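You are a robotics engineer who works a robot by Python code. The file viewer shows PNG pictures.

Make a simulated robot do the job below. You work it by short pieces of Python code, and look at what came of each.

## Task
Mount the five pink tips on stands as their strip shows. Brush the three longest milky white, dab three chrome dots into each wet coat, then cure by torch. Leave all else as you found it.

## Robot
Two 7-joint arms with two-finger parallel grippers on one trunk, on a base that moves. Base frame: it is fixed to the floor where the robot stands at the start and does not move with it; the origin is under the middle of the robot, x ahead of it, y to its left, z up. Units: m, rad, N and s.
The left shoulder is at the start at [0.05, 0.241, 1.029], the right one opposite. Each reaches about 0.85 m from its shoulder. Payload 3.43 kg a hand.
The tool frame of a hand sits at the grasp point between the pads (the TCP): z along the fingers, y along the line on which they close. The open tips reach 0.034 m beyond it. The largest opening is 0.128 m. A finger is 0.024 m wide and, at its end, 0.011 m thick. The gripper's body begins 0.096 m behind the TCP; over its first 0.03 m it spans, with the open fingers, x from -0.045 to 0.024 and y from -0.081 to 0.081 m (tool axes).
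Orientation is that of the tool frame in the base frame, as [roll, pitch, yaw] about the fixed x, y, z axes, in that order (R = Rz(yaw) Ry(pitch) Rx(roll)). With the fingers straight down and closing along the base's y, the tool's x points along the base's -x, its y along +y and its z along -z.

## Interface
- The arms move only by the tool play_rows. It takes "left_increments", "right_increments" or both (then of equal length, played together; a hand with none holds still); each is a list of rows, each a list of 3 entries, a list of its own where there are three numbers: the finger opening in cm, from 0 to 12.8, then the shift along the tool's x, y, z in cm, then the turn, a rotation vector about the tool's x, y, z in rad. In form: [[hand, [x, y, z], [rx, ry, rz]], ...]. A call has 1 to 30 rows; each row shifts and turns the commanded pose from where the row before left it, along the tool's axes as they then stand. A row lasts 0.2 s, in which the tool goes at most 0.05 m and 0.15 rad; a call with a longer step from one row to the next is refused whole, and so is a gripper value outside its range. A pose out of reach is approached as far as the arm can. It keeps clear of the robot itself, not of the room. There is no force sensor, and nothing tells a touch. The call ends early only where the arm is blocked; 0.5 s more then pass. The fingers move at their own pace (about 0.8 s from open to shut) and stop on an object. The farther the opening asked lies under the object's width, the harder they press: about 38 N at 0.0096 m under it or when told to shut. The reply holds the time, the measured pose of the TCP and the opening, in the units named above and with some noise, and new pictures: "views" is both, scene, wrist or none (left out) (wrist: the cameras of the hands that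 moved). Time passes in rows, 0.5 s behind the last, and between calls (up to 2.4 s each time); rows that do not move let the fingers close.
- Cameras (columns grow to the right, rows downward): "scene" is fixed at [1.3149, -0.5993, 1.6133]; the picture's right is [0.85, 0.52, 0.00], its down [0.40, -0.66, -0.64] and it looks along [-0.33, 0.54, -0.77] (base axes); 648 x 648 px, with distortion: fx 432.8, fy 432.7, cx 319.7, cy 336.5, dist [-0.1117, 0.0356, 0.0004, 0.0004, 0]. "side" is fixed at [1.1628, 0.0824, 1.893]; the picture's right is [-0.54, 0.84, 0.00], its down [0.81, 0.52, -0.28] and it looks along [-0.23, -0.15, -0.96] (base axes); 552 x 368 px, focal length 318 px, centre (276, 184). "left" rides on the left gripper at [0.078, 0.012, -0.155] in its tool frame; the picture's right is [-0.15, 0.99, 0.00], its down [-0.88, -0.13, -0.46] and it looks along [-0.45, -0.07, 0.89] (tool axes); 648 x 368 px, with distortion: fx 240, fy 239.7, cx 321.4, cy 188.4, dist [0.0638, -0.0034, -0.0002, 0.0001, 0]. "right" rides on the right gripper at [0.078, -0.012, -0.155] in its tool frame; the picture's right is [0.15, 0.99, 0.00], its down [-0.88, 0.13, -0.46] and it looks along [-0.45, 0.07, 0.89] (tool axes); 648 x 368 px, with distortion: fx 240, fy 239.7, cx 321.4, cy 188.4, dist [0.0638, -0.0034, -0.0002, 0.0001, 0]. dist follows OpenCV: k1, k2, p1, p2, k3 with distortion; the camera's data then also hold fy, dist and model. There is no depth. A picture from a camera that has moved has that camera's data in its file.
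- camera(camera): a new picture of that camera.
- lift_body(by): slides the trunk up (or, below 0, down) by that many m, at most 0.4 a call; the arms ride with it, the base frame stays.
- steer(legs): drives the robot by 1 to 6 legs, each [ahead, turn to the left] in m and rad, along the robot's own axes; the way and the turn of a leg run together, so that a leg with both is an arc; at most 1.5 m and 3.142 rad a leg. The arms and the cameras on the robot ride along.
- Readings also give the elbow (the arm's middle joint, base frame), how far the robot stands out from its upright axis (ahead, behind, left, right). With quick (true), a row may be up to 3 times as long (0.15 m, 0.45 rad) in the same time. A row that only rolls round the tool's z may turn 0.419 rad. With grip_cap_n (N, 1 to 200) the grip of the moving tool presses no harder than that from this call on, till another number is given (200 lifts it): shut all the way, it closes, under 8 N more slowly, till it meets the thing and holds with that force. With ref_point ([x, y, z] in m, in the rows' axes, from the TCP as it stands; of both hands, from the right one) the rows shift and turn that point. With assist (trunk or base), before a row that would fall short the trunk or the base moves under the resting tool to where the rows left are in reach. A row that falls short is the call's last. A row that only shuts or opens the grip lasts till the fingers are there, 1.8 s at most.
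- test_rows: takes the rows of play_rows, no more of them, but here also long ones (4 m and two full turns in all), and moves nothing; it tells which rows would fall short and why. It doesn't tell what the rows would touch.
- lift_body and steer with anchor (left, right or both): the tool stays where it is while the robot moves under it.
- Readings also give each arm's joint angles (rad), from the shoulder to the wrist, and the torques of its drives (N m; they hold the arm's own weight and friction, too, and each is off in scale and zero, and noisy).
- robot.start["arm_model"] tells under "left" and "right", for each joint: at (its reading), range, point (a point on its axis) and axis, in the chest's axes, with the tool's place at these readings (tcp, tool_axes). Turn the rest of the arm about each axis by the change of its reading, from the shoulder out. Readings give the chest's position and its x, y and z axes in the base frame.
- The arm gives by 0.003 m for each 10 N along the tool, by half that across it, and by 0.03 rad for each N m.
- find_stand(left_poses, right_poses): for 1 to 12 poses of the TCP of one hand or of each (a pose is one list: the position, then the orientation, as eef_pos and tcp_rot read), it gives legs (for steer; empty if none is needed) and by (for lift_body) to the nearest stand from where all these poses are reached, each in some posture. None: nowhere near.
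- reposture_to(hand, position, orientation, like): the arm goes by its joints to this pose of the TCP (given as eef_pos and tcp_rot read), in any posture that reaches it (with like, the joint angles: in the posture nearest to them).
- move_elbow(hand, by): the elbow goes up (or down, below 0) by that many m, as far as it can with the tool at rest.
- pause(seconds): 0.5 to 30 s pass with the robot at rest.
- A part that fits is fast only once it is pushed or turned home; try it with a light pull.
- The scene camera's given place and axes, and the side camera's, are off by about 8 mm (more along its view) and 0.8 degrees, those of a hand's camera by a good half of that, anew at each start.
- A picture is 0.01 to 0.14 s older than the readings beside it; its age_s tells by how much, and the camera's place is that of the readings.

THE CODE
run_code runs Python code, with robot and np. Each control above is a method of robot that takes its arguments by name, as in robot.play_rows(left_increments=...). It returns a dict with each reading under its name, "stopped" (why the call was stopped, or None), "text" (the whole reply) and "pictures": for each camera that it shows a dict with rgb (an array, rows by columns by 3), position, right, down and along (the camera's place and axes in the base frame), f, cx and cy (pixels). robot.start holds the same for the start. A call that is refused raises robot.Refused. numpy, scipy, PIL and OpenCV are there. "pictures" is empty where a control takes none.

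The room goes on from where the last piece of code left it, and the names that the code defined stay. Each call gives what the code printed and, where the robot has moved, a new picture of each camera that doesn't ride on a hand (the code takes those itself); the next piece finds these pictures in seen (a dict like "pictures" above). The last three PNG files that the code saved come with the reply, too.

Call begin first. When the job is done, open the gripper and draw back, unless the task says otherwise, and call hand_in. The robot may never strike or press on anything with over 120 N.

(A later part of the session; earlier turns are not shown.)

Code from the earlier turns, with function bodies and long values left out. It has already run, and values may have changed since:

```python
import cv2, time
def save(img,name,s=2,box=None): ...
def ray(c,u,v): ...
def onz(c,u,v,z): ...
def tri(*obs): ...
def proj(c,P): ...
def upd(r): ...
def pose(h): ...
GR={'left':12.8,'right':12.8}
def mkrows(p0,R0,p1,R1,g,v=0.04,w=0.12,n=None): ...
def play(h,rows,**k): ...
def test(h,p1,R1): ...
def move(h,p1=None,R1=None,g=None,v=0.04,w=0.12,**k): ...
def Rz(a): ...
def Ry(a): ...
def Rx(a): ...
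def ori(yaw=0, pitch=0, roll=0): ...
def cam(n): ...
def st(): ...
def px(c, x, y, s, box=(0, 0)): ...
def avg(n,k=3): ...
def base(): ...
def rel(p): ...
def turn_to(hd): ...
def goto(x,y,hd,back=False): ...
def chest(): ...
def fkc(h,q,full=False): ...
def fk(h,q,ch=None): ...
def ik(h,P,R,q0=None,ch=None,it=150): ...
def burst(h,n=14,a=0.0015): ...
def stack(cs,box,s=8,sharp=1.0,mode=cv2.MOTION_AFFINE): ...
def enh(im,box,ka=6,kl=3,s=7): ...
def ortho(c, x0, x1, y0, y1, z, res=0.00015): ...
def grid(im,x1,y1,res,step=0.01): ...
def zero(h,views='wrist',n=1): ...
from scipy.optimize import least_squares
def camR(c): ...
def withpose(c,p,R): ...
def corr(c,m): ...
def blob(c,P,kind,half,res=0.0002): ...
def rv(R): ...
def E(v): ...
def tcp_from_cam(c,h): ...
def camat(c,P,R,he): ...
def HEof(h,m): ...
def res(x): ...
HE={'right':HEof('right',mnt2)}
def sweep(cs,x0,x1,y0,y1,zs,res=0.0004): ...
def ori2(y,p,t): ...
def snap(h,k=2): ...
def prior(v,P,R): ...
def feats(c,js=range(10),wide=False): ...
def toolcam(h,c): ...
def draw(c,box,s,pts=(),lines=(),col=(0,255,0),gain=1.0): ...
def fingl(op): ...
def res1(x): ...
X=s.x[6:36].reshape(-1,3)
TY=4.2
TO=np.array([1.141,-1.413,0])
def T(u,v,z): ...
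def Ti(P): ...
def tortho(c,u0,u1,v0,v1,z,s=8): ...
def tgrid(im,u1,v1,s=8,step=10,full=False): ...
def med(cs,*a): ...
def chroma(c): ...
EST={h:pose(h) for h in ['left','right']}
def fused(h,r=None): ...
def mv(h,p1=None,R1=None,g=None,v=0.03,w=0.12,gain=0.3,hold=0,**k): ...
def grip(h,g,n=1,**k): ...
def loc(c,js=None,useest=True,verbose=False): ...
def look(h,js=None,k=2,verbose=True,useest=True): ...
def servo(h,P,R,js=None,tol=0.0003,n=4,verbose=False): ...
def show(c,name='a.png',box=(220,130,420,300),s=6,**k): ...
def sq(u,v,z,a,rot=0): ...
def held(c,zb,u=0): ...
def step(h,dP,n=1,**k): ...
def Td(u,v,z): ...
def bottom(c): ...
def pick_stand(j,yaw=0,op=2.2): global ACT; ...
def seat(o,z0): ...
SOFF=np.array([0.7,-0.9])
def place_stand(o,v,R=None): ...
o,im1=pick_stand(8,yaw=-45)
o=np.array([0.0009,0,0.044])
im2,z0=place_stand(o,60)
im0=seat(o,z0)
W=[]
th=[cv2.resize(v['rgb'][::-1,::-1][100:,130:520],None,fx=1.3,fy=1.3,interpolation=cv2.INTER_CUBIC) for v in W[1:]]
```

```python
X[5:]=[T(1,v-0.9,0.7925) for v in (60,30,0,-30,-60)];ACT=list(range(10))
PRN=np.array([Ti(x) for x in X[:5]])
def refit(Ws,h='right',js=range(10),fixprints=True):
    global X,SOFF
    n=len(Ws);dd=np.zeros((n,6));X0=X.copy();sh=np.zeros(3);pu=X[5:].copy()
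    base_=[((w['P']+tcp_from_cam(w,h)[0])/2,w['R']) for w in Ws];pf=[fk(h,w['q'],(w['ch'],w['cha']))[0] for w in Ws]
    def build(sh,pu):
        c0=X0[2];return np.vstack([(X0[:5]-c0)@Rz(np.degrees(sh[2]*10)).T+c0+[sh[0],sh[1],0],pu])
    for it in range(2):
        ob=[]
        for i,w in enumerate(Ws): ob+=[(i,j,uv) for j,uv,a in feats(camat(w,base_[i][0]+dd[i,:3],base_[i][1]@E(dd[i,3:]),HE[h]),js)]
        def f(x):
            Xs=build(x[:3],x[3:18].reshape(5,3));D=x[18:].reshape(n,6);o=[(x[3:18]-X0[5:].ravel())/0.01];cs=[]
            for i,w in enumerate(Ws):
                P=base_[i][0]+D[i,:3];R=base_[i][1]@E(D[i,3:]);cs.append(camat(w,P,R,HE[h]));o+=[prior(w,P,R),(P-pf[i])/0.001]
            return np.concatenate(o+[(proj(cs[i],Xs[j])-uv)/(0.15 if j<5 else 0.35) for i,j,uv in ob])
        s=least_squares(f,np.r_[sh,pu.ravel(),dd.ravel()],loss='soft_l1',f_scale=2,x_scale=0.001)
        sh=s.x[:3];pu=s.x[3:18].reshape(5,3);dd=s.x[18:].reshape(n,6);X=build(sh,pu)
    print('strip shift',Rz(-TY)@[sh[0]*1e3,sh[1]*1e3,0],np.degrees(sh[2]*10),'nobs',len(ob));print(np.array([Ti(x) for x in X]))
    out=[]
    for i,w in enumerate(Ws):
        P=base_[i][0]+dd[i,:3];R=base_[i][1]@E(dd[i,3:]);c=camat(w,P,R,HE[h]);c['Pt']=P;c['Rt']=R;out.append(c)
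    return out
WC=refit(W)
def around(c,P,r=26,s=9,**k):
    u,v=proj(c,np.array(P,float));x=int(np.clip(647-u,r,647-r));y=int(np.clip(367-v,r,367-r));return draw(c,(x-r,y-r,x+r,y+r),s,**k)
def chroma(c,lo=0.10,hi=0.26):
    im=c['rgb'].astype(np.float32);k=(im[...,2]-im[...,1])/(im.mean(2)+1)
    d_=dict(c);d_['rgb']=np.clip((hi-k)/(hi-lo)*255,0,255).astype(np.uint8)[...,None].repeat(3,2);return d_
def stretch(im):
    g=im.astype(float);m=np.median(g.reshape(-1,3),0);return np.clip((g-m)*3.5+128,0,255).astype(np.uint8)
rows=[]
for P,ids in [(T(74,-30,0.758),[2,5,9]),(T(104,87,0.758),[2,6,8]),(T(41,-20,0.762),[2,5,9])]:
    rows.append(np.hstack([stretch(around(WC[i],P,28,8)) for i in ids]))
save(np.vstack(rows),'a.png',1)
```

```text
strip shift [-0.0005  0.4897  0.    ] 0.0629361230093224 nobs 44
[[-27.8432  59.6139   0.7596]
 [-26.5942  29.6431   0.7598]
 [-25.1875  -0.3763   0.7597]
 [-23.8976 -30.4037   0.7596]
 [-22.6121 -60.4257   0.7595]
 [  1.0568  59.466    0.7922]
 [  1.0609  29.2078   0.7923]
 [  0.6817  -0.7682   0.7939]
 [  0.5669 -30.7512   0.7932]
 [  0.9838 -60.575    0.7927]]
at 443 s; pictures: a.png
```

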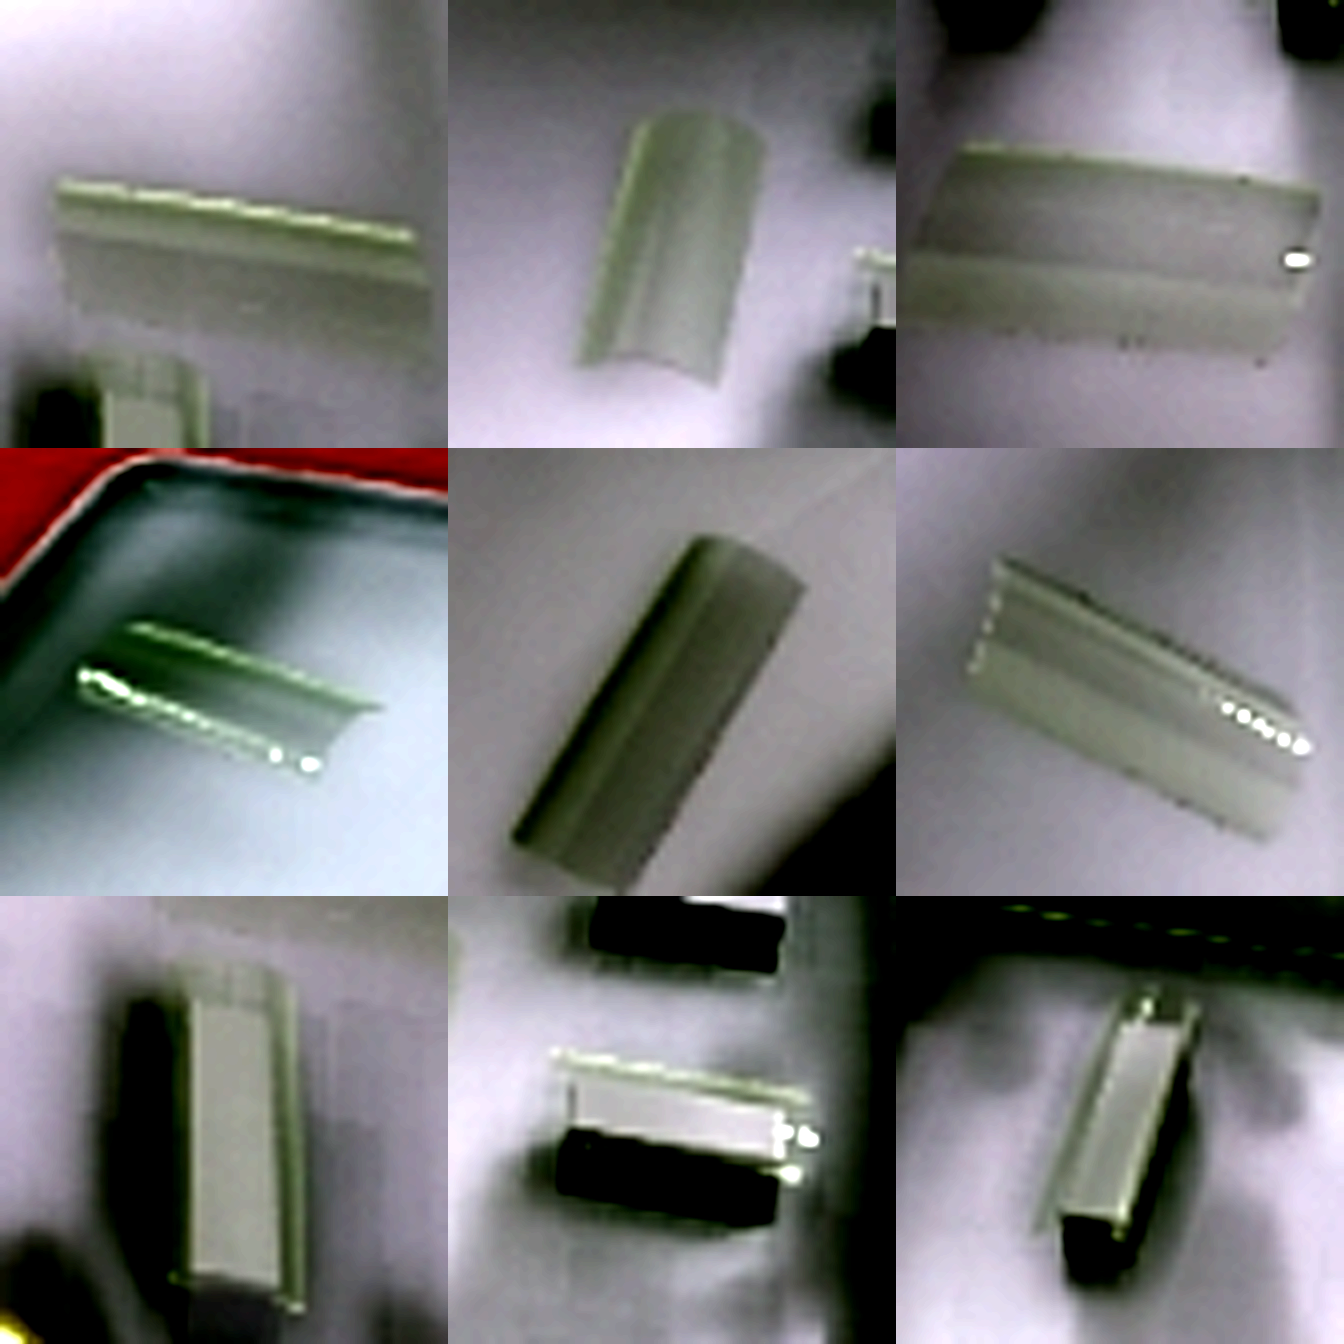

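```python
from scipy.optimize import minimize
def arch(p,n=9):
    # p: u,v,zedge(mm over .75),yaw(deg),L,W,H -> two end arcs (world)
    u,v,z,yaw,L,Wd,H=p[:7];r=(Wd*Wd/4+H*H)/(2*H);a=np.arctan2(Wd/2,r-H);t=np.linspace(-a,a,n)
    out=[]
    for e in(-1,1):
        loc_=np.c_[np.full(n,e*L/2),r*np.sin(t),r*np.cos(t)-(r-H)]
        if len(p)>7: loc_=loc_@Rx(p[7]).T
        q=loc_@Rz(yaw).T+[u,v,z]
        out.append(q/1000@Rz(TY).T+TO+[0,0,0.75])
    return out
def archlines(p):
    a,b=arch(p);return [list(a),list(b),[a[0],b[0]],[a[-1],b[-1]]]
def prep(c,P,r=30,S=4):
    u,v=proj(c,P);x0,y0=int(u)-r,int(v)-r
    if x0<0 or y0<0 or x0+2*r>648 or y0+2*r>270: 
        if not(15<u<630 and 18<v<250): return None
    im=cv2.copyMakeBorder(c['rgb'],40,40,40,40,cv2.BORDER_REPLICATE)[y0+40:y0+40+2*r,x0+40:x0+40+2*r].astype(np.float32)
    k=-(im[...,2]-im[...,1])/(im.mean(2)+1);k=np.clip(k,-0.27,-0.13)
    return c,x0,y0,k
def mask(pr,p,S=4):
    c,x0,y0,k=pr;a,b=arch(p);A=(proj(c,a)-[x0,y0]+0.5)*S-0.5;B=(proj(c,b)-[x0,y0]+0.5)*S-0.5
    m=np.zeros((k.shape[0]*S,k.shape[1]*S),np.uint8)
    for i in range(len(A)-1): cv2.fillConvexPoly(m,np.round(np.array([A[i],A[i+1],B[i+1],B[i]])*16).astype(np.int32),255,cv2.LINE_8,4)
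    return cv2.resize(m.astype(np.float32)/255,k.shape[::-1],interpolation=cv2.INTER_AREA)
def bp(a): return cv2.GaussianBlur(a,(0,0),0.8)-cv2.GaussianBlur(a,(0,0),2.5)
def fit_tip(cs,p0,free,sc=None):
    p0=np.array(p0,float);prs=[x for c in cs if (x:=prep(c,T(p0[0],p0[1],0.752+p0[2]/1000))) is not None];ks=[bp(x[3]) for x in prs]
    def f(x):
        p=p0.copy();p[free]+=x;t=0
        for pr,k in zip(prs,ks):
            m=bp(cv2.GaussianBlur(mask(pr,p),(0,0),0.6));t+=(m*k).sum()/np.sqrt((m*m).sum()+1e-9)
        return -t
    s=minimize(f,np.zeros(len(free)),method='Nelder-Mead',options=dict(initial_simplex=np.vstack([np.zeros(len(free)),np.eye(len(free))*1.2]),xatol=0.03,fatol=1e-5,maxfev=900))
    p=p0.copy();p[free]+=s.x;return p,len(prs),-s.fun/len(prs)
TIP={'F1':[73.5,-30,6.5,92,35,14.5,4],'F2':[104.5,87,6.5,78,32,13.5,3.7],'R1':[41,88,11,0,29,13,3.5],'R4':[41,-20,11,0,26,12,3.3],'R2':[41,52,11,0,23,11,3]}
for k in TIP:
    p,n,sc_=fit_tip(WC,TIP[k],[0,1,2,3,4,5,6]);print(k,p.round(2),n,round(sc_,3));TIP[k]=p
rows=[]
for k in TIP:
    p=TIP[k];P=T(p[0],p[1],0.752+p[2]/1000);row=[]
    for i in [1,2,4,6,8,9]:
        a=stretch(around(WC[i],P,25,5));b=around(WC[i],P,25,5,lines=archlines(p),col=(255,0,0));m=(b[...,0]>200)&(b[...,1]<90);a[m]=(255,0,0);row.append(a)
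    rows.append(np.hstack(row))
save(np.vstack(rows),'a.png',1)
```

```text
F1 [ 73.82 -30.77   4.38  92.36  36.15  15.8    3.59] 10 0.185
F2 [105.7   88.65   4.16  76.19  33.71  14.14   1.93] 7 0.147
R1 [40.19 88.36 14.6   0.51 31.17 11.39  0.91] 8 0.194
R4 [ 40.23 -20.4   12.69  -0.76  27.14  10.78   4.48] 10 0.22
code57:25: RuntimeWarning: invalid value encountered in cast
  for i in range(len(A)-1): cv2.fillConvexPoly(m,np.round(np.array([A[i],A[i+1],B[i+1],B[i]])*16).astype(np.int32),255,cv2.LINE_8,4)
R2 [40.07 52.62 14.1   2.13 23.5   8.95  0.08] 9 0.172
at 443 s; pictures: a.png
```

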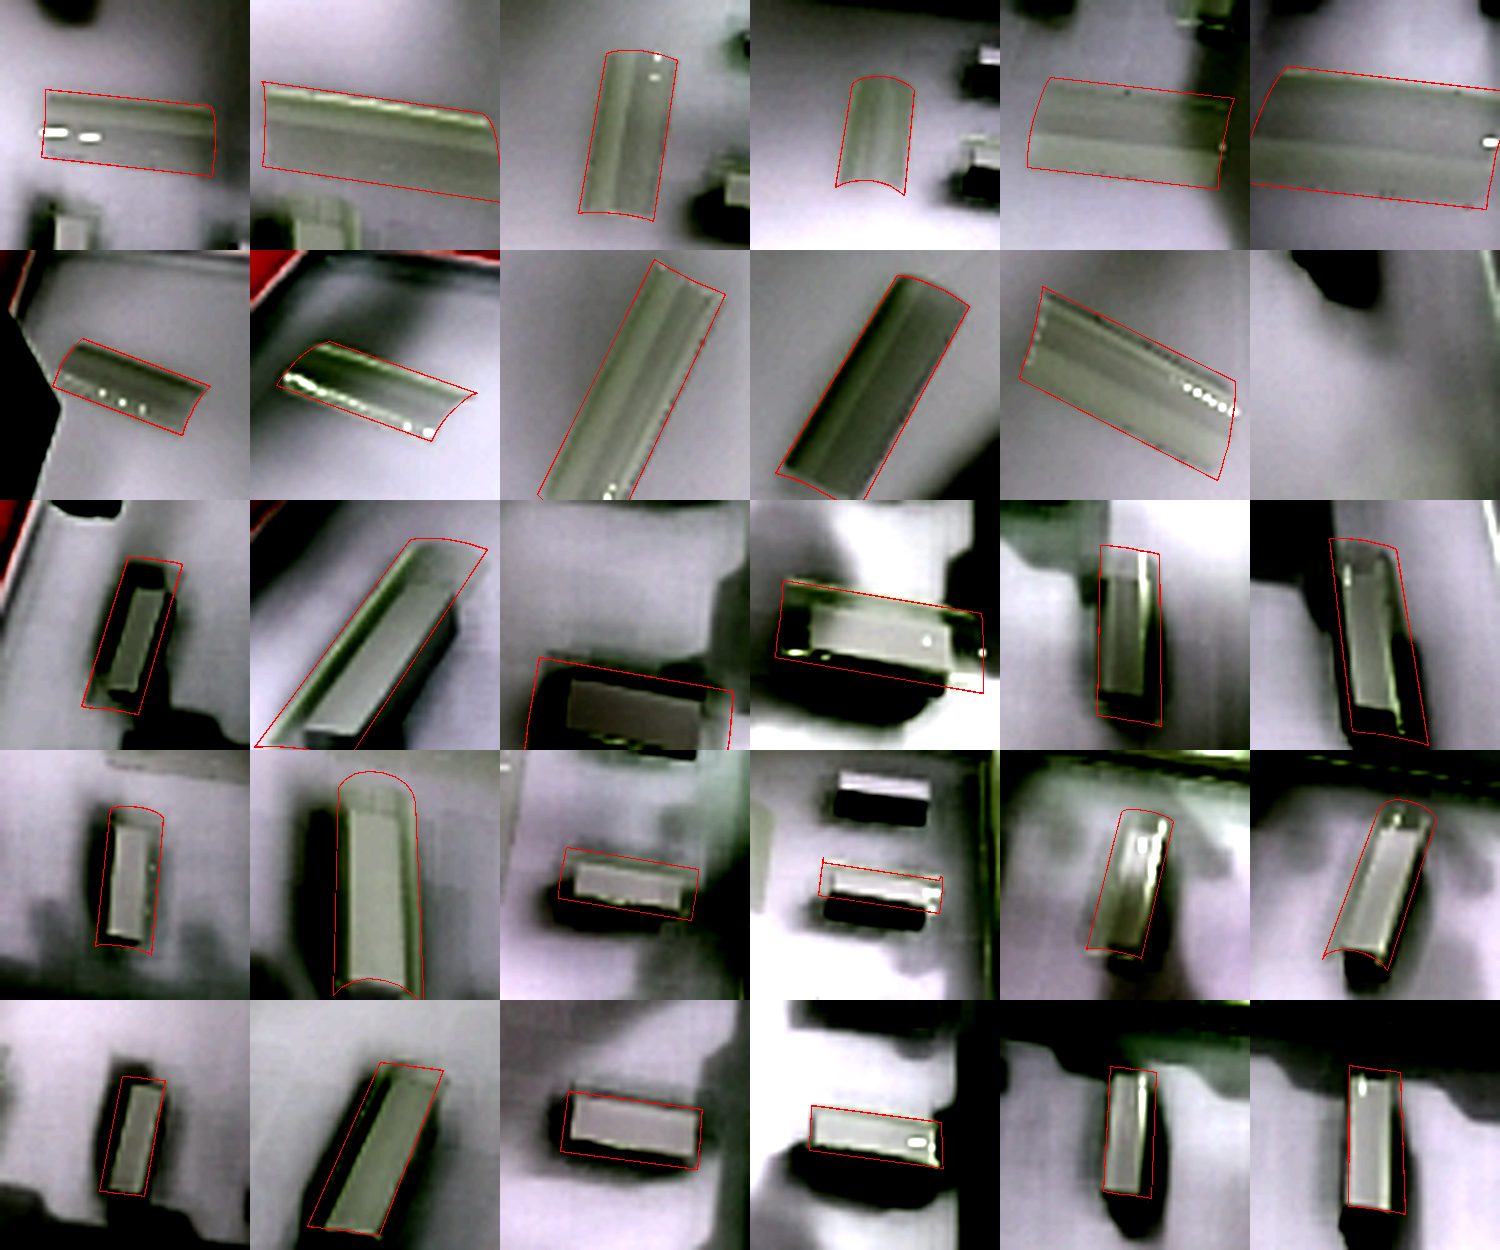

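```python
TIP['F1']=np.array([73.8,-30.8,4.8,92.4,36,15.6,3.6]);TIP['F2']=np.array([105.5,88.5,4.8,76.2,33,14,3.2])
TIP['R1']=np.array([40.2,88.3,12,0,30,12.4,2.9]);TIP['R4']=np.array([40.2,-20.3,12,0,27,11,2.6]);TIP['R2']=np.array([40.1,52.4,12.3,0,24,9.5,2.3])
SOFF=np.array([0.7,-0.45])
p=TIP['F1'];Rg=ori(TY+p[3]-90)
mv('right',T(30,0,0.87),ori(TY-90));mv('right',T(p[0],p[1],0.85),Rg,g=4.6)
c=look('right')
mv('right',T(p[0],p[1],0.805),Rg,v=0.012);c=look('right')
mv('right',T(p[0],p[1],0.793),Rg,v=0.005,gain=0);c=look('right');print(c['tq'])
ims=[around(c,T(p[0],p[1],0.757),40,6,lines=archlines(p),gain=1.3)]
z0=c['Pt'][2]
for i in range(4):
    step('right',Td(0,0,-1.5));c=look('right',useest=False,verbose=False);print(round(z0-0.0015*(i+1),4),Ti(c['Pt']),c['tq'])
    if c['Pt'][2]>z0-0.0015*(i+1)+0.0013:break
ims.append(around(c,T(p[0],p[1],0.757),40,6,lines=archlines(p),gain=1.3))
save(np.hstack(ims),'a.png',1.4)
```

```text
loc [ 73.764  -31.4468   0.8503] est diff [ 0.17 -0.38  0.28] feat [0, 1, 2, 3, 5, 6, 7, 8, 9] rms 0.74
loc [ 73.2733 -30.2989   0.8054] est diff [-0.29  0.25  0.35] feat [0, 1, 2, 3, 5, 6, 7, 8, 9] rms 0.87
loc [ 74.0176 -30.8983   0.793 ] est diff [ 0.22 -0.08  0.04] feat [0, 1, 2, 3, 5, 6, 7, 8, 9] rms 0.99
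[11.5   1.52  6.58  0.67  0.12 -0.01  0.09]
0.7915 [ 73.9752 -30.9718   0.7921] [11.76  1.05  6.48  0.68  0.05 -0.02  0.05]
0.79 [ 73.9562 -30.9169   0.7909] [11.59  0.89  6.2   0.62  0.08 -0.04  0.08]
0.7885 [ 72.9672 -31.2842   0.7888] [11.78  1.54  6.34  0.51  0.05 -0.06  0.03]
0.787 [ 73.804  -31.0813   0.7883] [11.3   1.24  5.39  0.54  0.07  0.04  0.07]
at 460 s; pictures: scene, side, a.png
```

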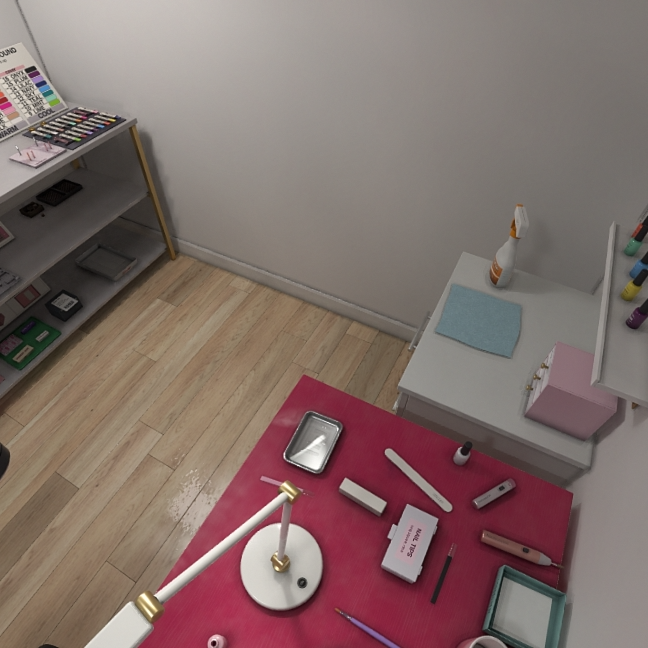

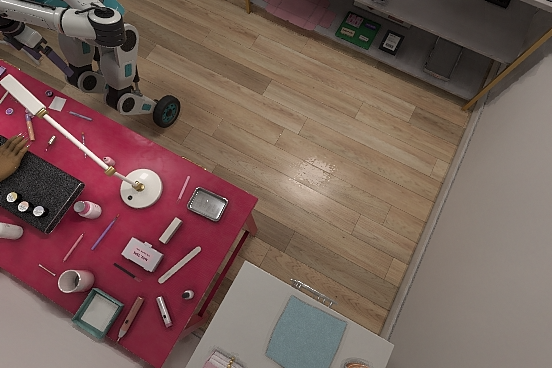

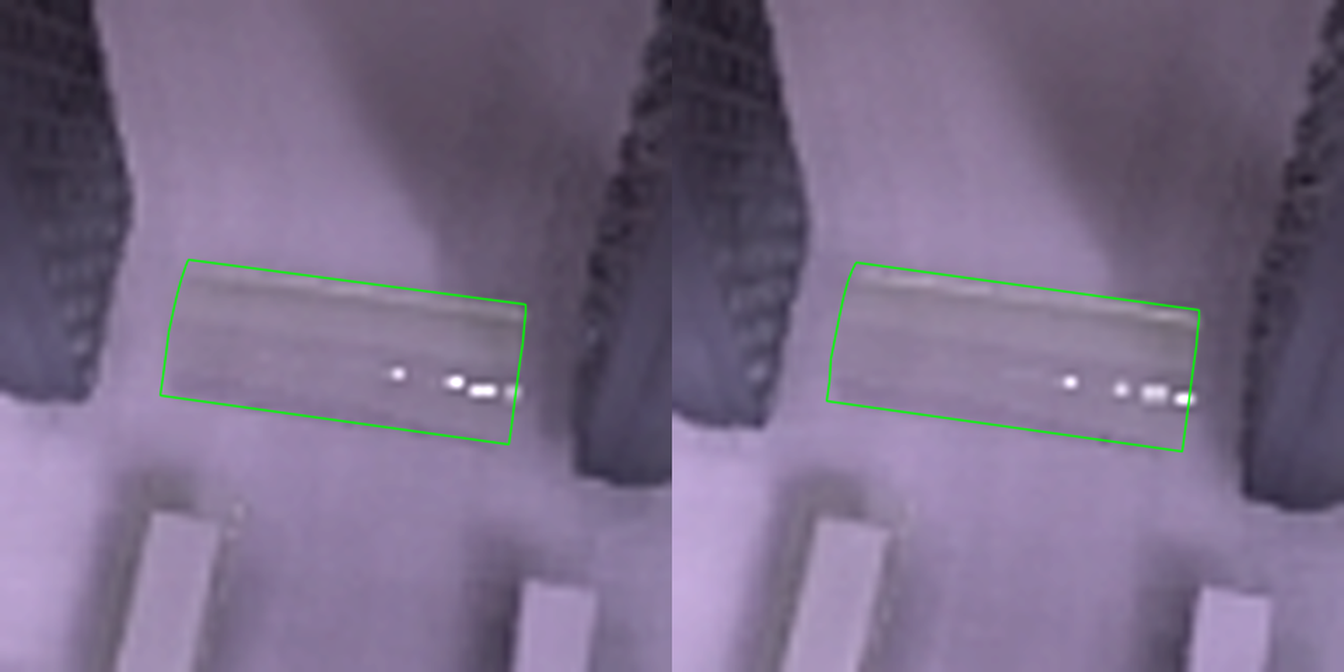

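```python
step('right',Td(0,0,1.6));EST['right']=(EST['right'][0]*[1,1,0]+[0,0,0.7887],EST['right'][1])
print(grip('right',0,grip_cap_n=6))
c1=look('right')
def tip_in_hand(c,p): 
    return [(np.array(L)-c['Pt'])@c['Rt'] for L in archlines(p)]
def hl(c,Ls): return [list(L@c['Rt'].T+c['Pt']) for L in Ls]
Ls=tip_in_hand(c1,p);o=c1['Rt'].T@(T(p[0],p[1],0.75+(p[2]+p[6])/1000)-c1['Pt']);print('crown in hand',o)
mv('right',T(p[0],p[1],0.80),Rg,v=0.004,gain=0);c2=look('right');print(c2['op'])
mv('right',T(p[0],p[1],0.85),Rg,v=0.015,gain=0);c3=look('right');print(c3['op'])
save(np.hstack([draw(c,(280,170,365,240),6,lines=hl(c,Ls) if i!=1 else [],gain=1.4) for i,c in enumerate((c1,c2,c3))]),'a.png',1)
```

```text
0.035
loc [ 73.6418 -31.0766   0.789 ] est diff [-0.16 -0.01  0.29] feat [0, 1, 2, 3, 5, 6, 7, 8, 9] rms 0.94
crown in hand [-0.      0.0002  0.0306]
loc [ 74.8819 -30.8025   0.7993] est diff [ 1.08  0.08 -0.67] feat [0, 1, 2, 3, 5, 6, 7, 8, 9] rms 1.11
0.0347
loc [ 74.2904 -31.1229   0.8504] est diff [ 0.51 -0.29  0.44] feat [0, 1, 2, 3, 5, 6, 7, 8, 9] rms 0.87
0.0347
at 465 s; pictures: scene, side, a.png
```

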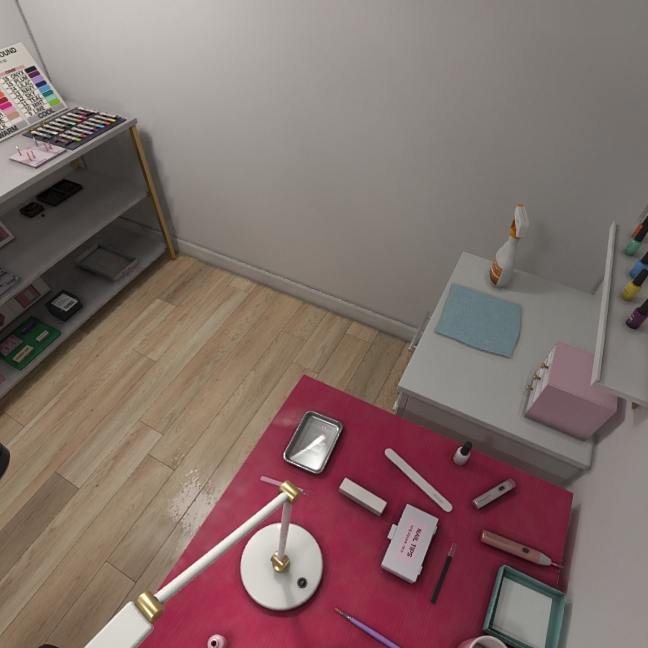

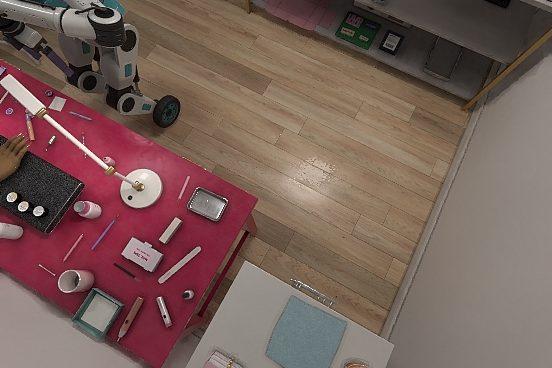

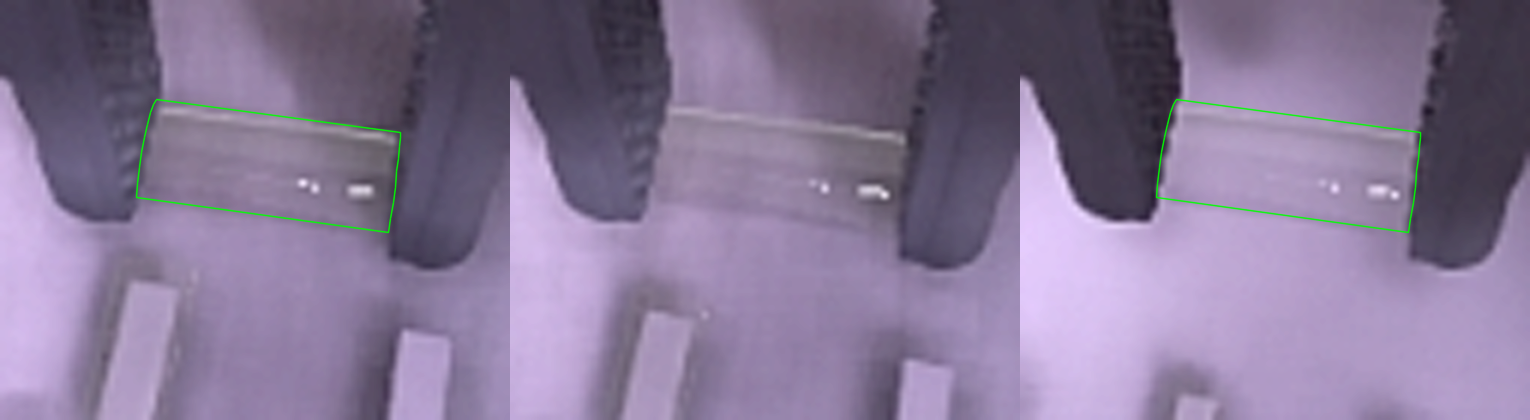

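```python
Rp=ori(TY-90)
def crown(c,o): return Ti(c['Pt']+c['Rt']@o)
def over(j,o,z=0.7985):
    u,v,_=Ti(X[5+j]);tcp=lambda z:T(u,v,z)-Rp@o
    mv('right',np.r_[tcp(0)[:2],0.855],Rp);c=look('right')
    mv('right',tcp(z+0.008),Rp,v=0.008,gain=0);c=look('right',[k for k in range(10) if k!=5+j])
    tg=np.array([u,v,z])
    for i in range(5):
        e=tg-crown(c,o);e[2]*=1000
        if i and abs(e[0])<0.6 and abs(e[1])<0.4:break
        step('right',Td(e[0]*0.7,e[1]*0.7,e[2] if i==0 else -0.1),2);c=look('right',[k for k in range(10) if k!=5+j],verbose=False);print(' c',crown(c,o)-tg,c['nf'])
    return c
o[1]=0
c=over(0,o);print(c['tq'])
ims=[draw(c,(270,160,375,260),7,lines=hl(c,Ls),gain=1.2)]
z0=crown(c,o)[2];dz=0
for i in range(6):
    step('right',Td(0,0,-1.3));dz+=0.0013;c=look('right',[0,1,2,3,4,6,7,8,9],useest=False,verbose=False);print(round(z0-dz,4),crown(c,o),c['tq'])
    if crown(c,o)[2]>z0-dz+0.0013:break
ims.append(draw(c,(270,160,375,260),7,gain=1.2))
save(np.hstack(ims),'a.png',1)
```

```text
loc [-0.1435 59.7569  0.8545] est diff [-0.96 -0.09 -0.28] feat [0, 7, 8, 9] rms 0.89
loc [ 0.7626 59.7177  0.8374] est diff [-0.31  0.21  0.31] feat [0, 6, 7] rms 0.95
 c [-0.3902  0.4493 -0.0001] [7, 8]
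 c [ 0.7291 -0.1127  0.0004] [7, 8]
 c [-0.3421 -0.7145 -0.0007] [7]
 c [ 0.4821  0.7491 -0.0009] [8]
 c [-0.0164 -0.4725 -0.0007] [7]
[10.73  0.32  6.41  0.69  0.06 -0.06  0.12]
0.7965 [ 0.925  59.1468  0.797 ] [10.76  0.35  5.95  0.75  0.07 -0.09  0.08]
0.7952 [ 1.1345 58.9422  0.7961] [ 9.92  0.24  5.46  0.45  0.   -0.18  0.08]
0.7939 [ 1.2583 58.9734  0.7961] [ 9.66  0.51  4.91  0.29 -0.09 -0.19  0.07]
at 480 s; pictures: scene, side, a.png
```

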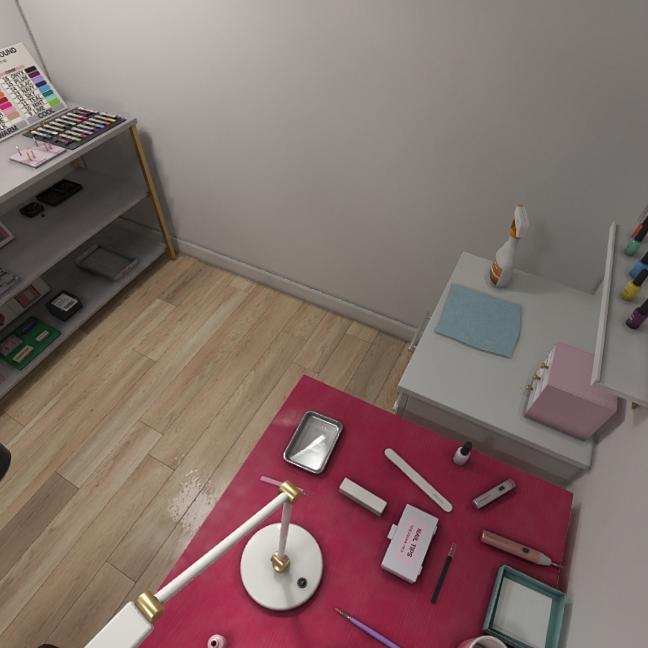

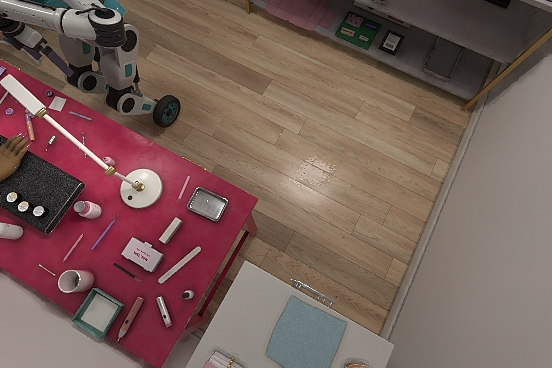

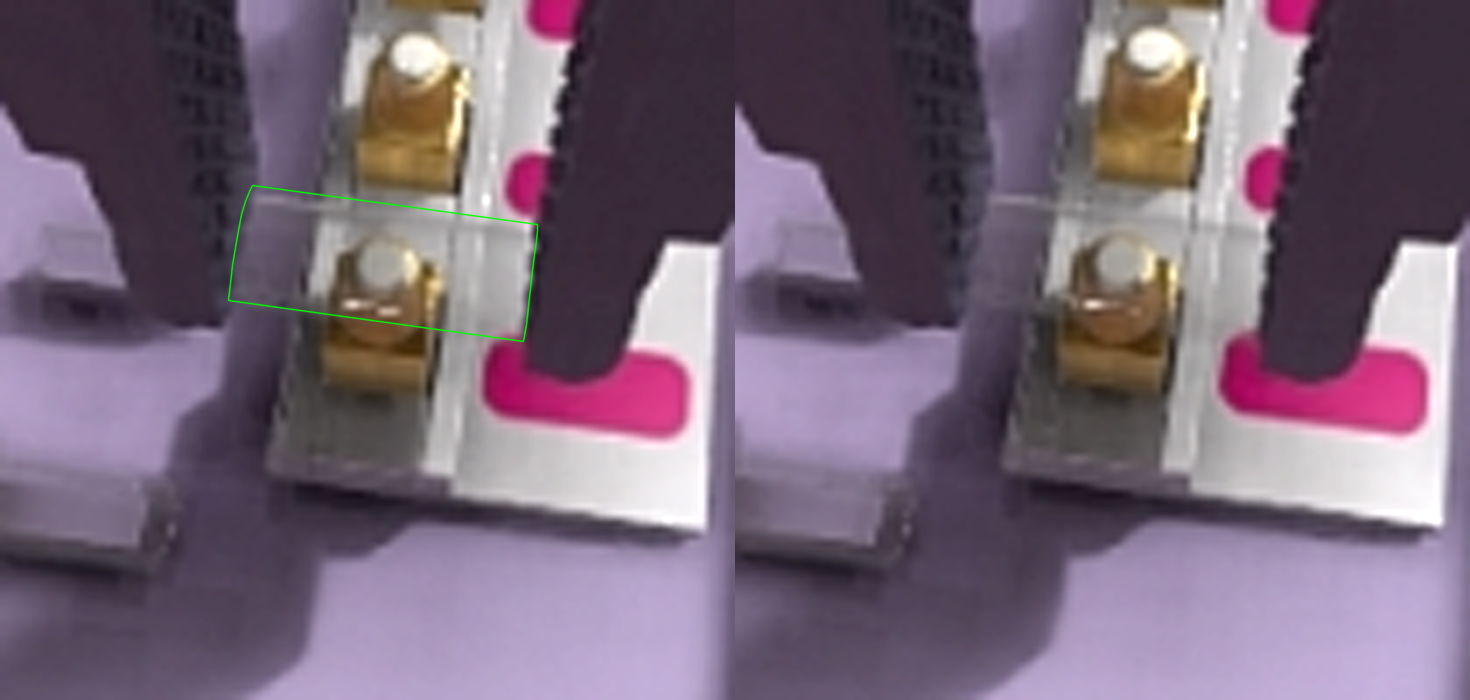

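```python
print(grip('right',0,grip_cap_n=12))
step('right',Td(0,0,-1.8),2);zero('right','none',8)
c1=look('right',[0,1,2,3,4,6,7,8,9],useest=False,verbose=False);print(crown(c1,o),c1['tq'])
step('right',Td(0,0,4.0),3)
c2=look('right',[0,1,2,3,4,6,7,8,9],useest=False,verbose=False);print(crown(c2,o),c2['tq'])
step('right',Td(0,0,2.0),2)
c3=look('right',[0,1,2,3,4,6,7,8,9],useest=False,verbose=False);print(crown(c3,o),c3['tq'])
save(np.hstack([draw(c,(285,170,365,240),6,gain=1.3) for c in(c1,c2,c3)]),'a.png',1)
```

```text
0.0344
[ 0.8548 59.0077  0.7953] [ 8.23  0.73  4.05  0.45  0.   -0.14  0.03]
[ 0.783  59.5356  0.7955] [10.47  0.37  6.11  0.64  0.09 -0.12  0.06]
[-0.0585 58.7885  0.7975] [10.92  0.69  5.77  0.59  0.14 -0.06  0.05]
at 486 s; pictures: scene, side, a.png
```

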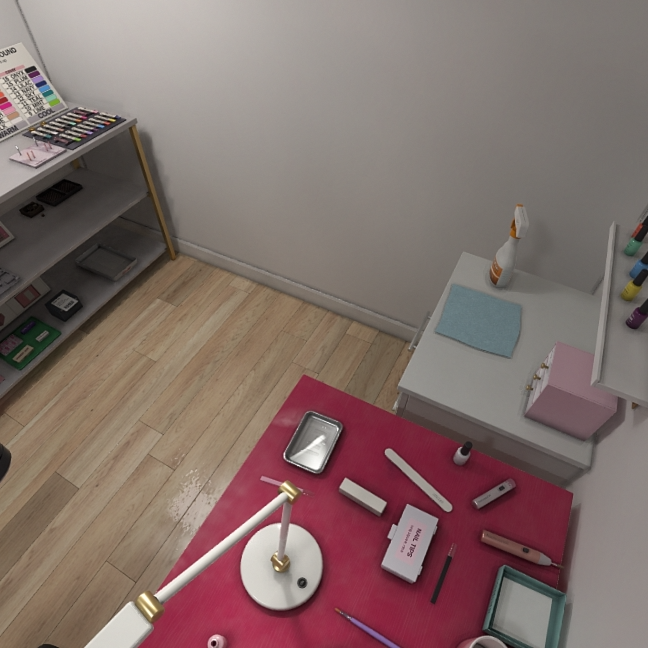

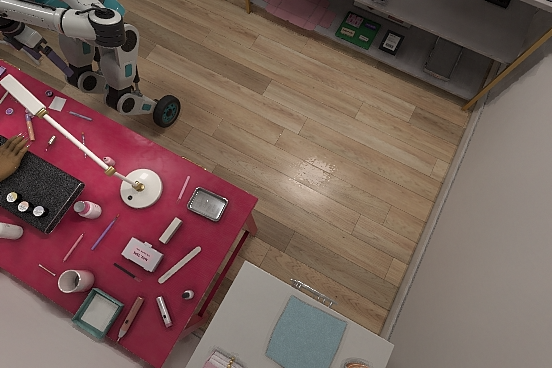

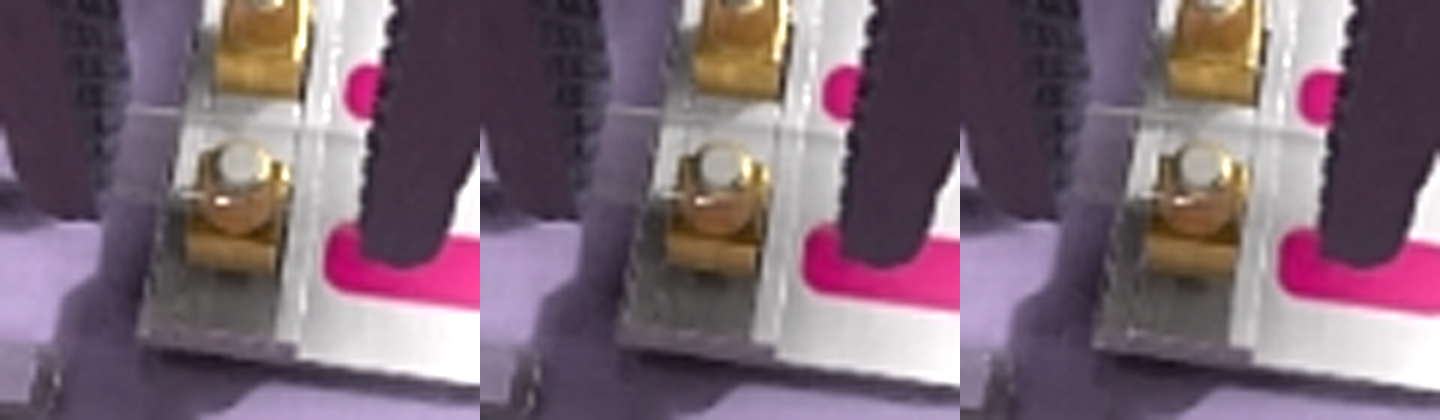

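```python
step('right',Td(0,0,2.5),2)
c4=look('right',[0,1,2,3,4,6,7,8,9],useest=False,verbose=False);print(crown(c4,o),c4['tq'])
save(np.hstack([draw(c,(295,180,355,235),8,gain=1.3) for c in(c1,c3,c4)]),'a.png',1)
```

```text
[ 0.5034 58.5151  0.8008] [10.77  1.05  6.06  0.73  0.06 -0.13  0.07]
at 487 s; pictures: scene, side, a.png
```

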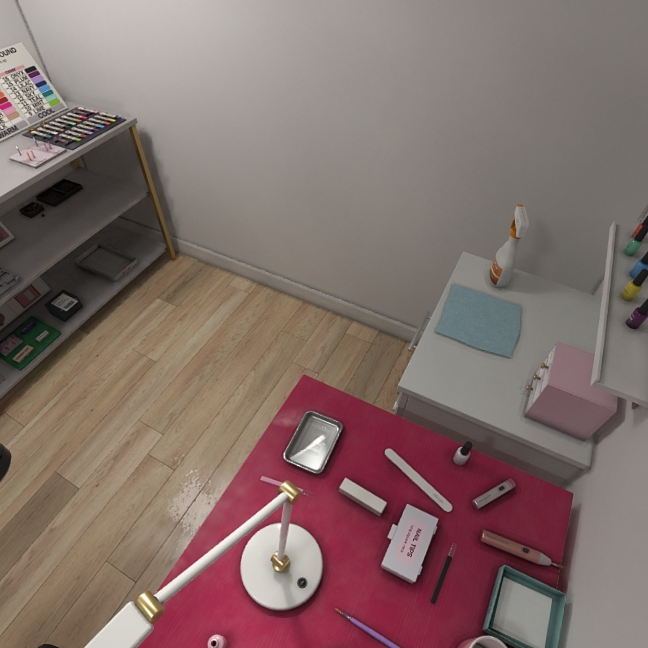

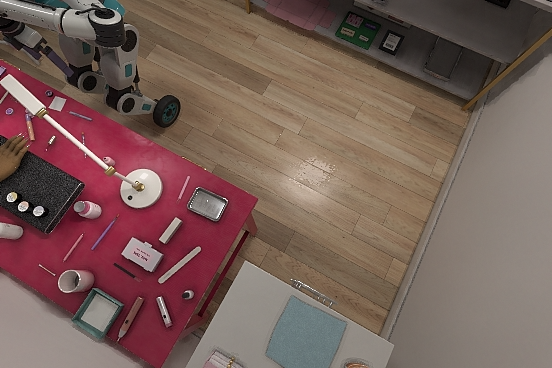

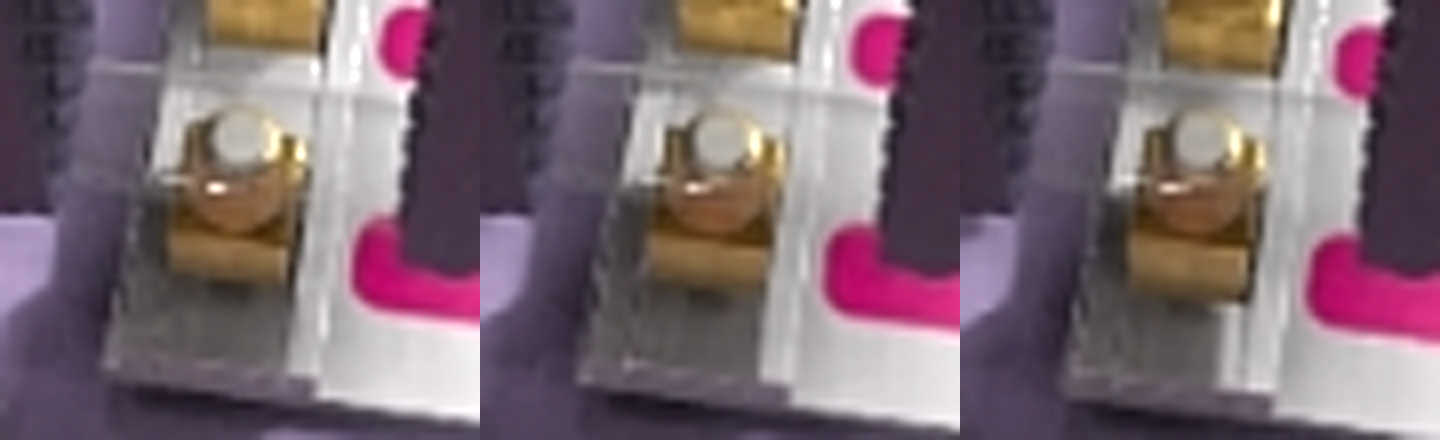

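```python
def home(j,o,up,op):
    js=[k for k in range(10) if k!=5+j]
    step('right',Td(0,0,-up-2.5),4);c=look('right',js,useest=False,verbose=False);print(' home',crown(c,o),c['tq'])
    step('right',Td(0,0,2.0));grip('right',op);c=look('right',js,useest=False,verbose=False)
    im=draw(c,(280,170,365,240),6,gain=1.3)
    mv('right',np.r_[EST['right'][0][:2],0.86],None,v=0.012)
    return im
def pick_tip(p,zt,Rg,op):
    js=[0,1,2,3,4]+[j for j in range(5,10) if j in ACT]
    mv('right',T(p[0],p[1],0.855),Rg,g=op);c=look('right',js)
    mv('right',T(p[0],p[1],zt+0.016),Rg,v=0.012);c=look('right',js)
    mv('right',T(p[0],p[1],zt+0.005),Rg,v=0.005,gain=0);c=look('right',js)
    ims=[draw(c,(280,170,365,240),6,lines=archlines(p),gain=1.4)]
    return c,ims
im0=home(0,o,5.2,4.4);ACT=[0,1,2,3,4,6,7,8,9]
p=TIP['F2'];Rg=ori(TY+p[3]-90)
c,ims=pick_tip(p,0.7885,Rg,4.2)
save(np.hstack([im0]+ims),'a.png',1.4)
```

```text
home [ 1.0409 59.8147  0.7967] [ 8.6   0.03  4.1   0.19 -0.15 -0.36  0.04]
loc [105.609   88.0998   0.8558] est diff [ 0.06 -0.45  0.65] feat [9] rms 0.91
loc [106.0801  88.0347   0.8042] est diff [ 0.22 -0.55 -0.12] feat [8, 9] rms 0.72
loc [104.9029  89.3857   0.7934] est diff [-0.66  0.84 -0.13] feat [7, 8, 9] rms 1.04
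at 498 s; pictures: scene, side, a.png
```

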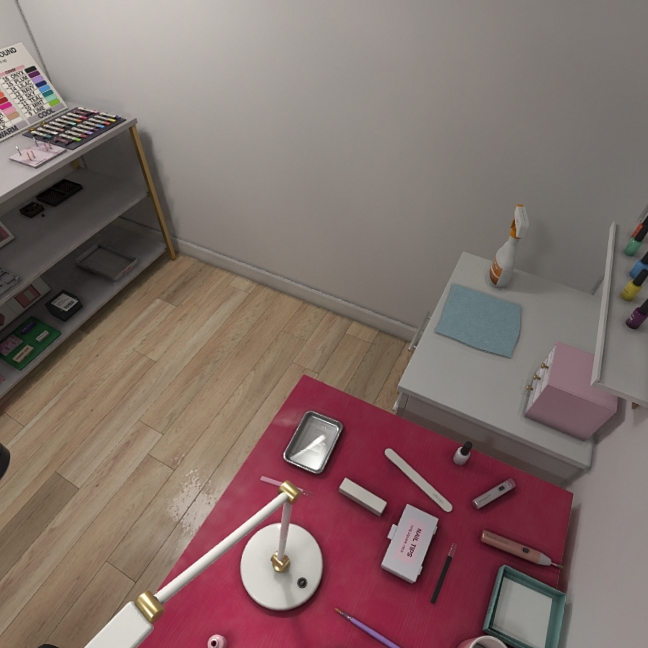

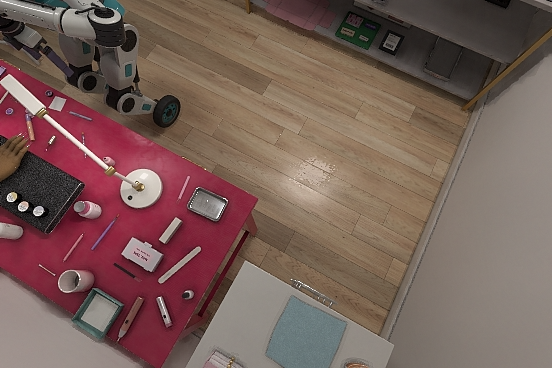

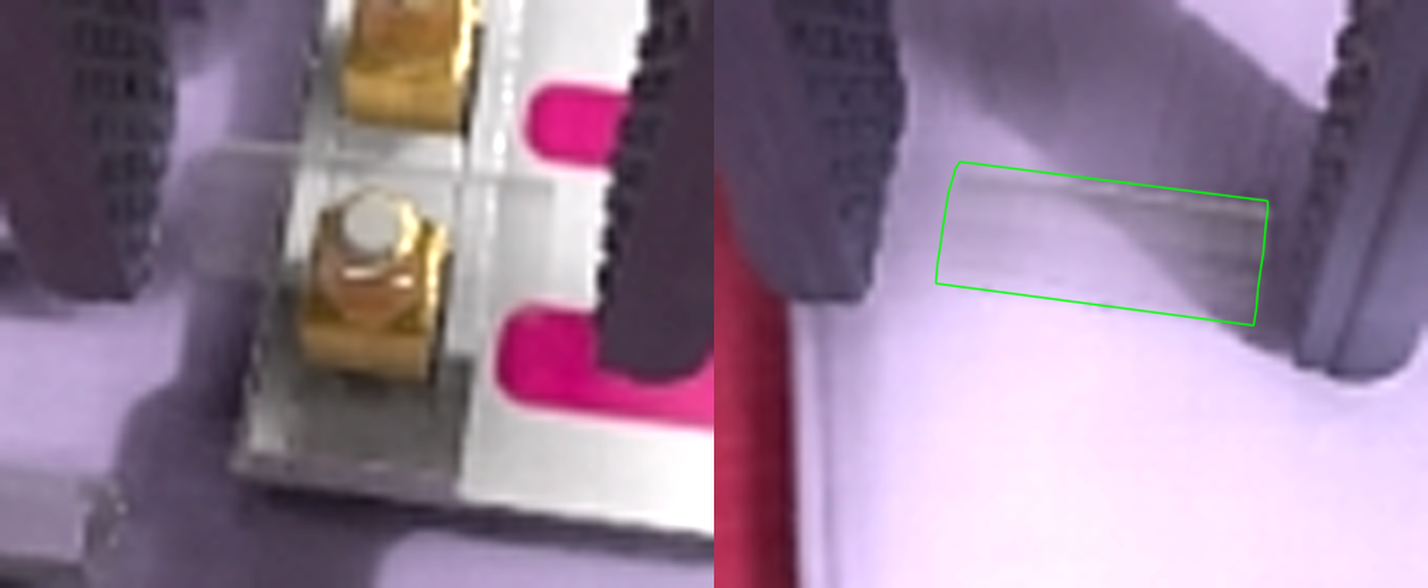

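```python
ctr=T(p[0],p[1],0.7935)+Rg@np.array([-0.002,-0.0007,0])
grip('right',3.65);mv('right',ctr,Rg,gain=0);c=look('right');ims=[draw(c,(280,170,365,240),6,lines=archlines(p),gain=1.4)]
mv('right',ctr*[1,1,0]+[0,0,0.7880],Rg,v=0.002,gain=0);c=look('right',useest=False);print(c['tq'],c['op'])
ims.append(draw(c,(280,170,365,240),6,lines=archlines(p),gain=1.4))
save(np.hstack(ims),'a.png',1.4)
```

```text
loc [107.2436  88.317    0.7938] est diff [-0.1   0.97  0.32] feat [7, 8, 9] rms 1.1
  off target right [ 0.7 -0.3  4.6] [-0.005 -0.004 -0.003] 
loc [107.6887  87.6664   0.7927] est diff [-0.3   0.65  0.14] feat [6, 7, 8, 9] rms 1.37
[10.7   2.18  3.73 -0.86 -0.63  0.26  0.05] 0.0374
at 503 s; pictures: scene, side, a.png
```

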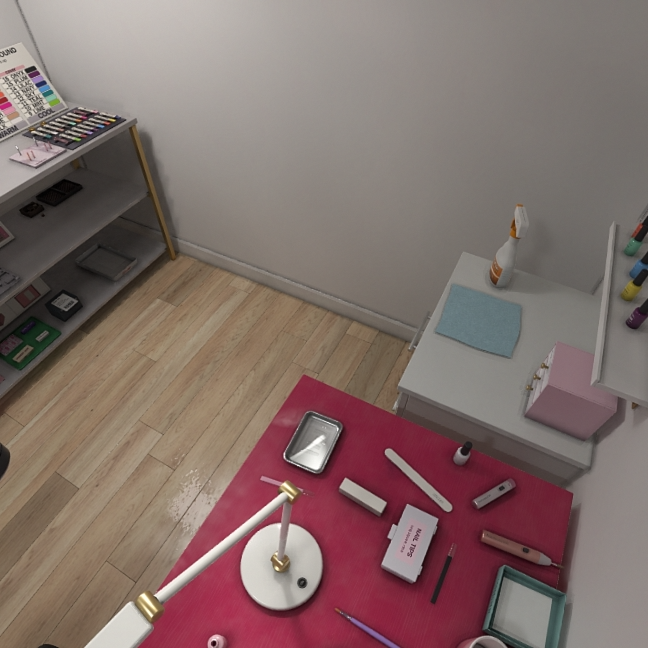

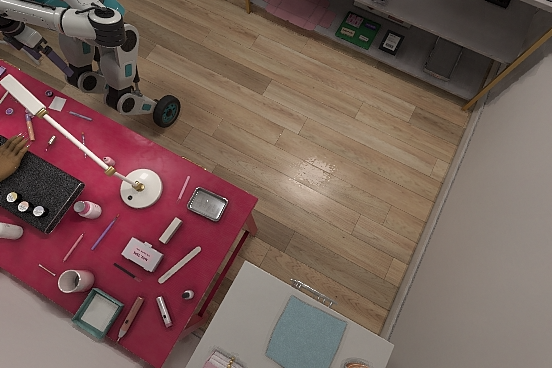

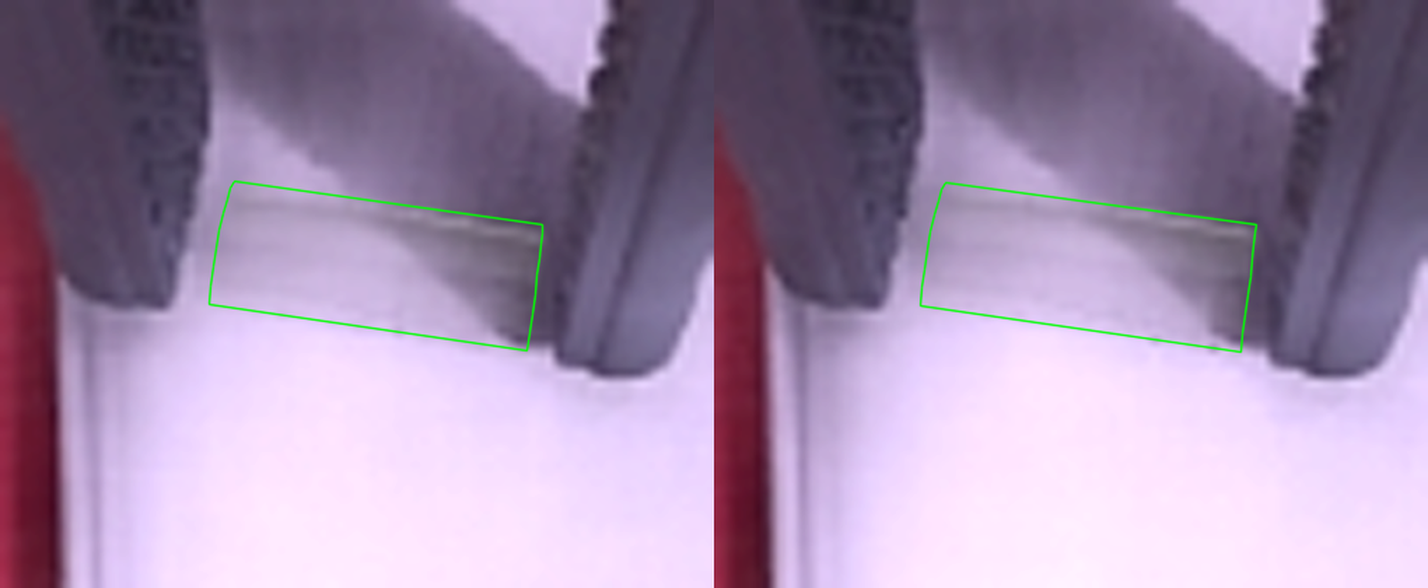

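```python
step('right',Td(0,0,7),2);EST['right']=fused('right')
mv('right',T(p[0],p[1],0.845),Rg,v=0.012)
Rc=ori(TY+p[3]-180);ctr=T(p[0],p[1],0)+Rc@np.array([-0.001,0,0])
mv('right',ctr+[0,0,0.845],Rc,g=2.0);c=look('right')
mv('right',ctr+[0,0,0.805],Rc,v=0.012);c=look('right')
mv('right',ctr+[0,0,0.794],Rc,v=0.005,gain=0);c=look('right');ims=[draw(c,(280,170,365,250),6,lines=archlines(p),gain=1.4)]
mv('right',ctr+[0,0,0.7878],Rc,v=0.002,gain=0);z=EST['right'][0][2];c=look('right',useest=False);print(c['tq'],c['op'])
ims.append(draw(c,(280,170,365,250),6,lines=archlines(p),gain=1.4))
save(np.hstack(ims),'a.png',1.4)
```

```text
loc [105.3925  88.1314   0.8445] est diff [ 0.08  0.27 -0.16] feat [0, 1, 2] rms 0.9
loc [105.5769  87.3488   0.8041] est diff [ 0.24 -0.23 -0.54] feat [] rms 0.54
loc [105.0585  88.0792   0.7945] est diff [-0.24  0.53  0.51] feat [] rms 0.59
loc [104.9134  87.1155   0.7879] est diff [-0.32 -0.44  0.08] feat [] rms 0.62
[13.51  0.78  6.44  0.33  0.06 -0.06  0.05] 0.0211
at 516 s; pictures: scene, side, a.png
```

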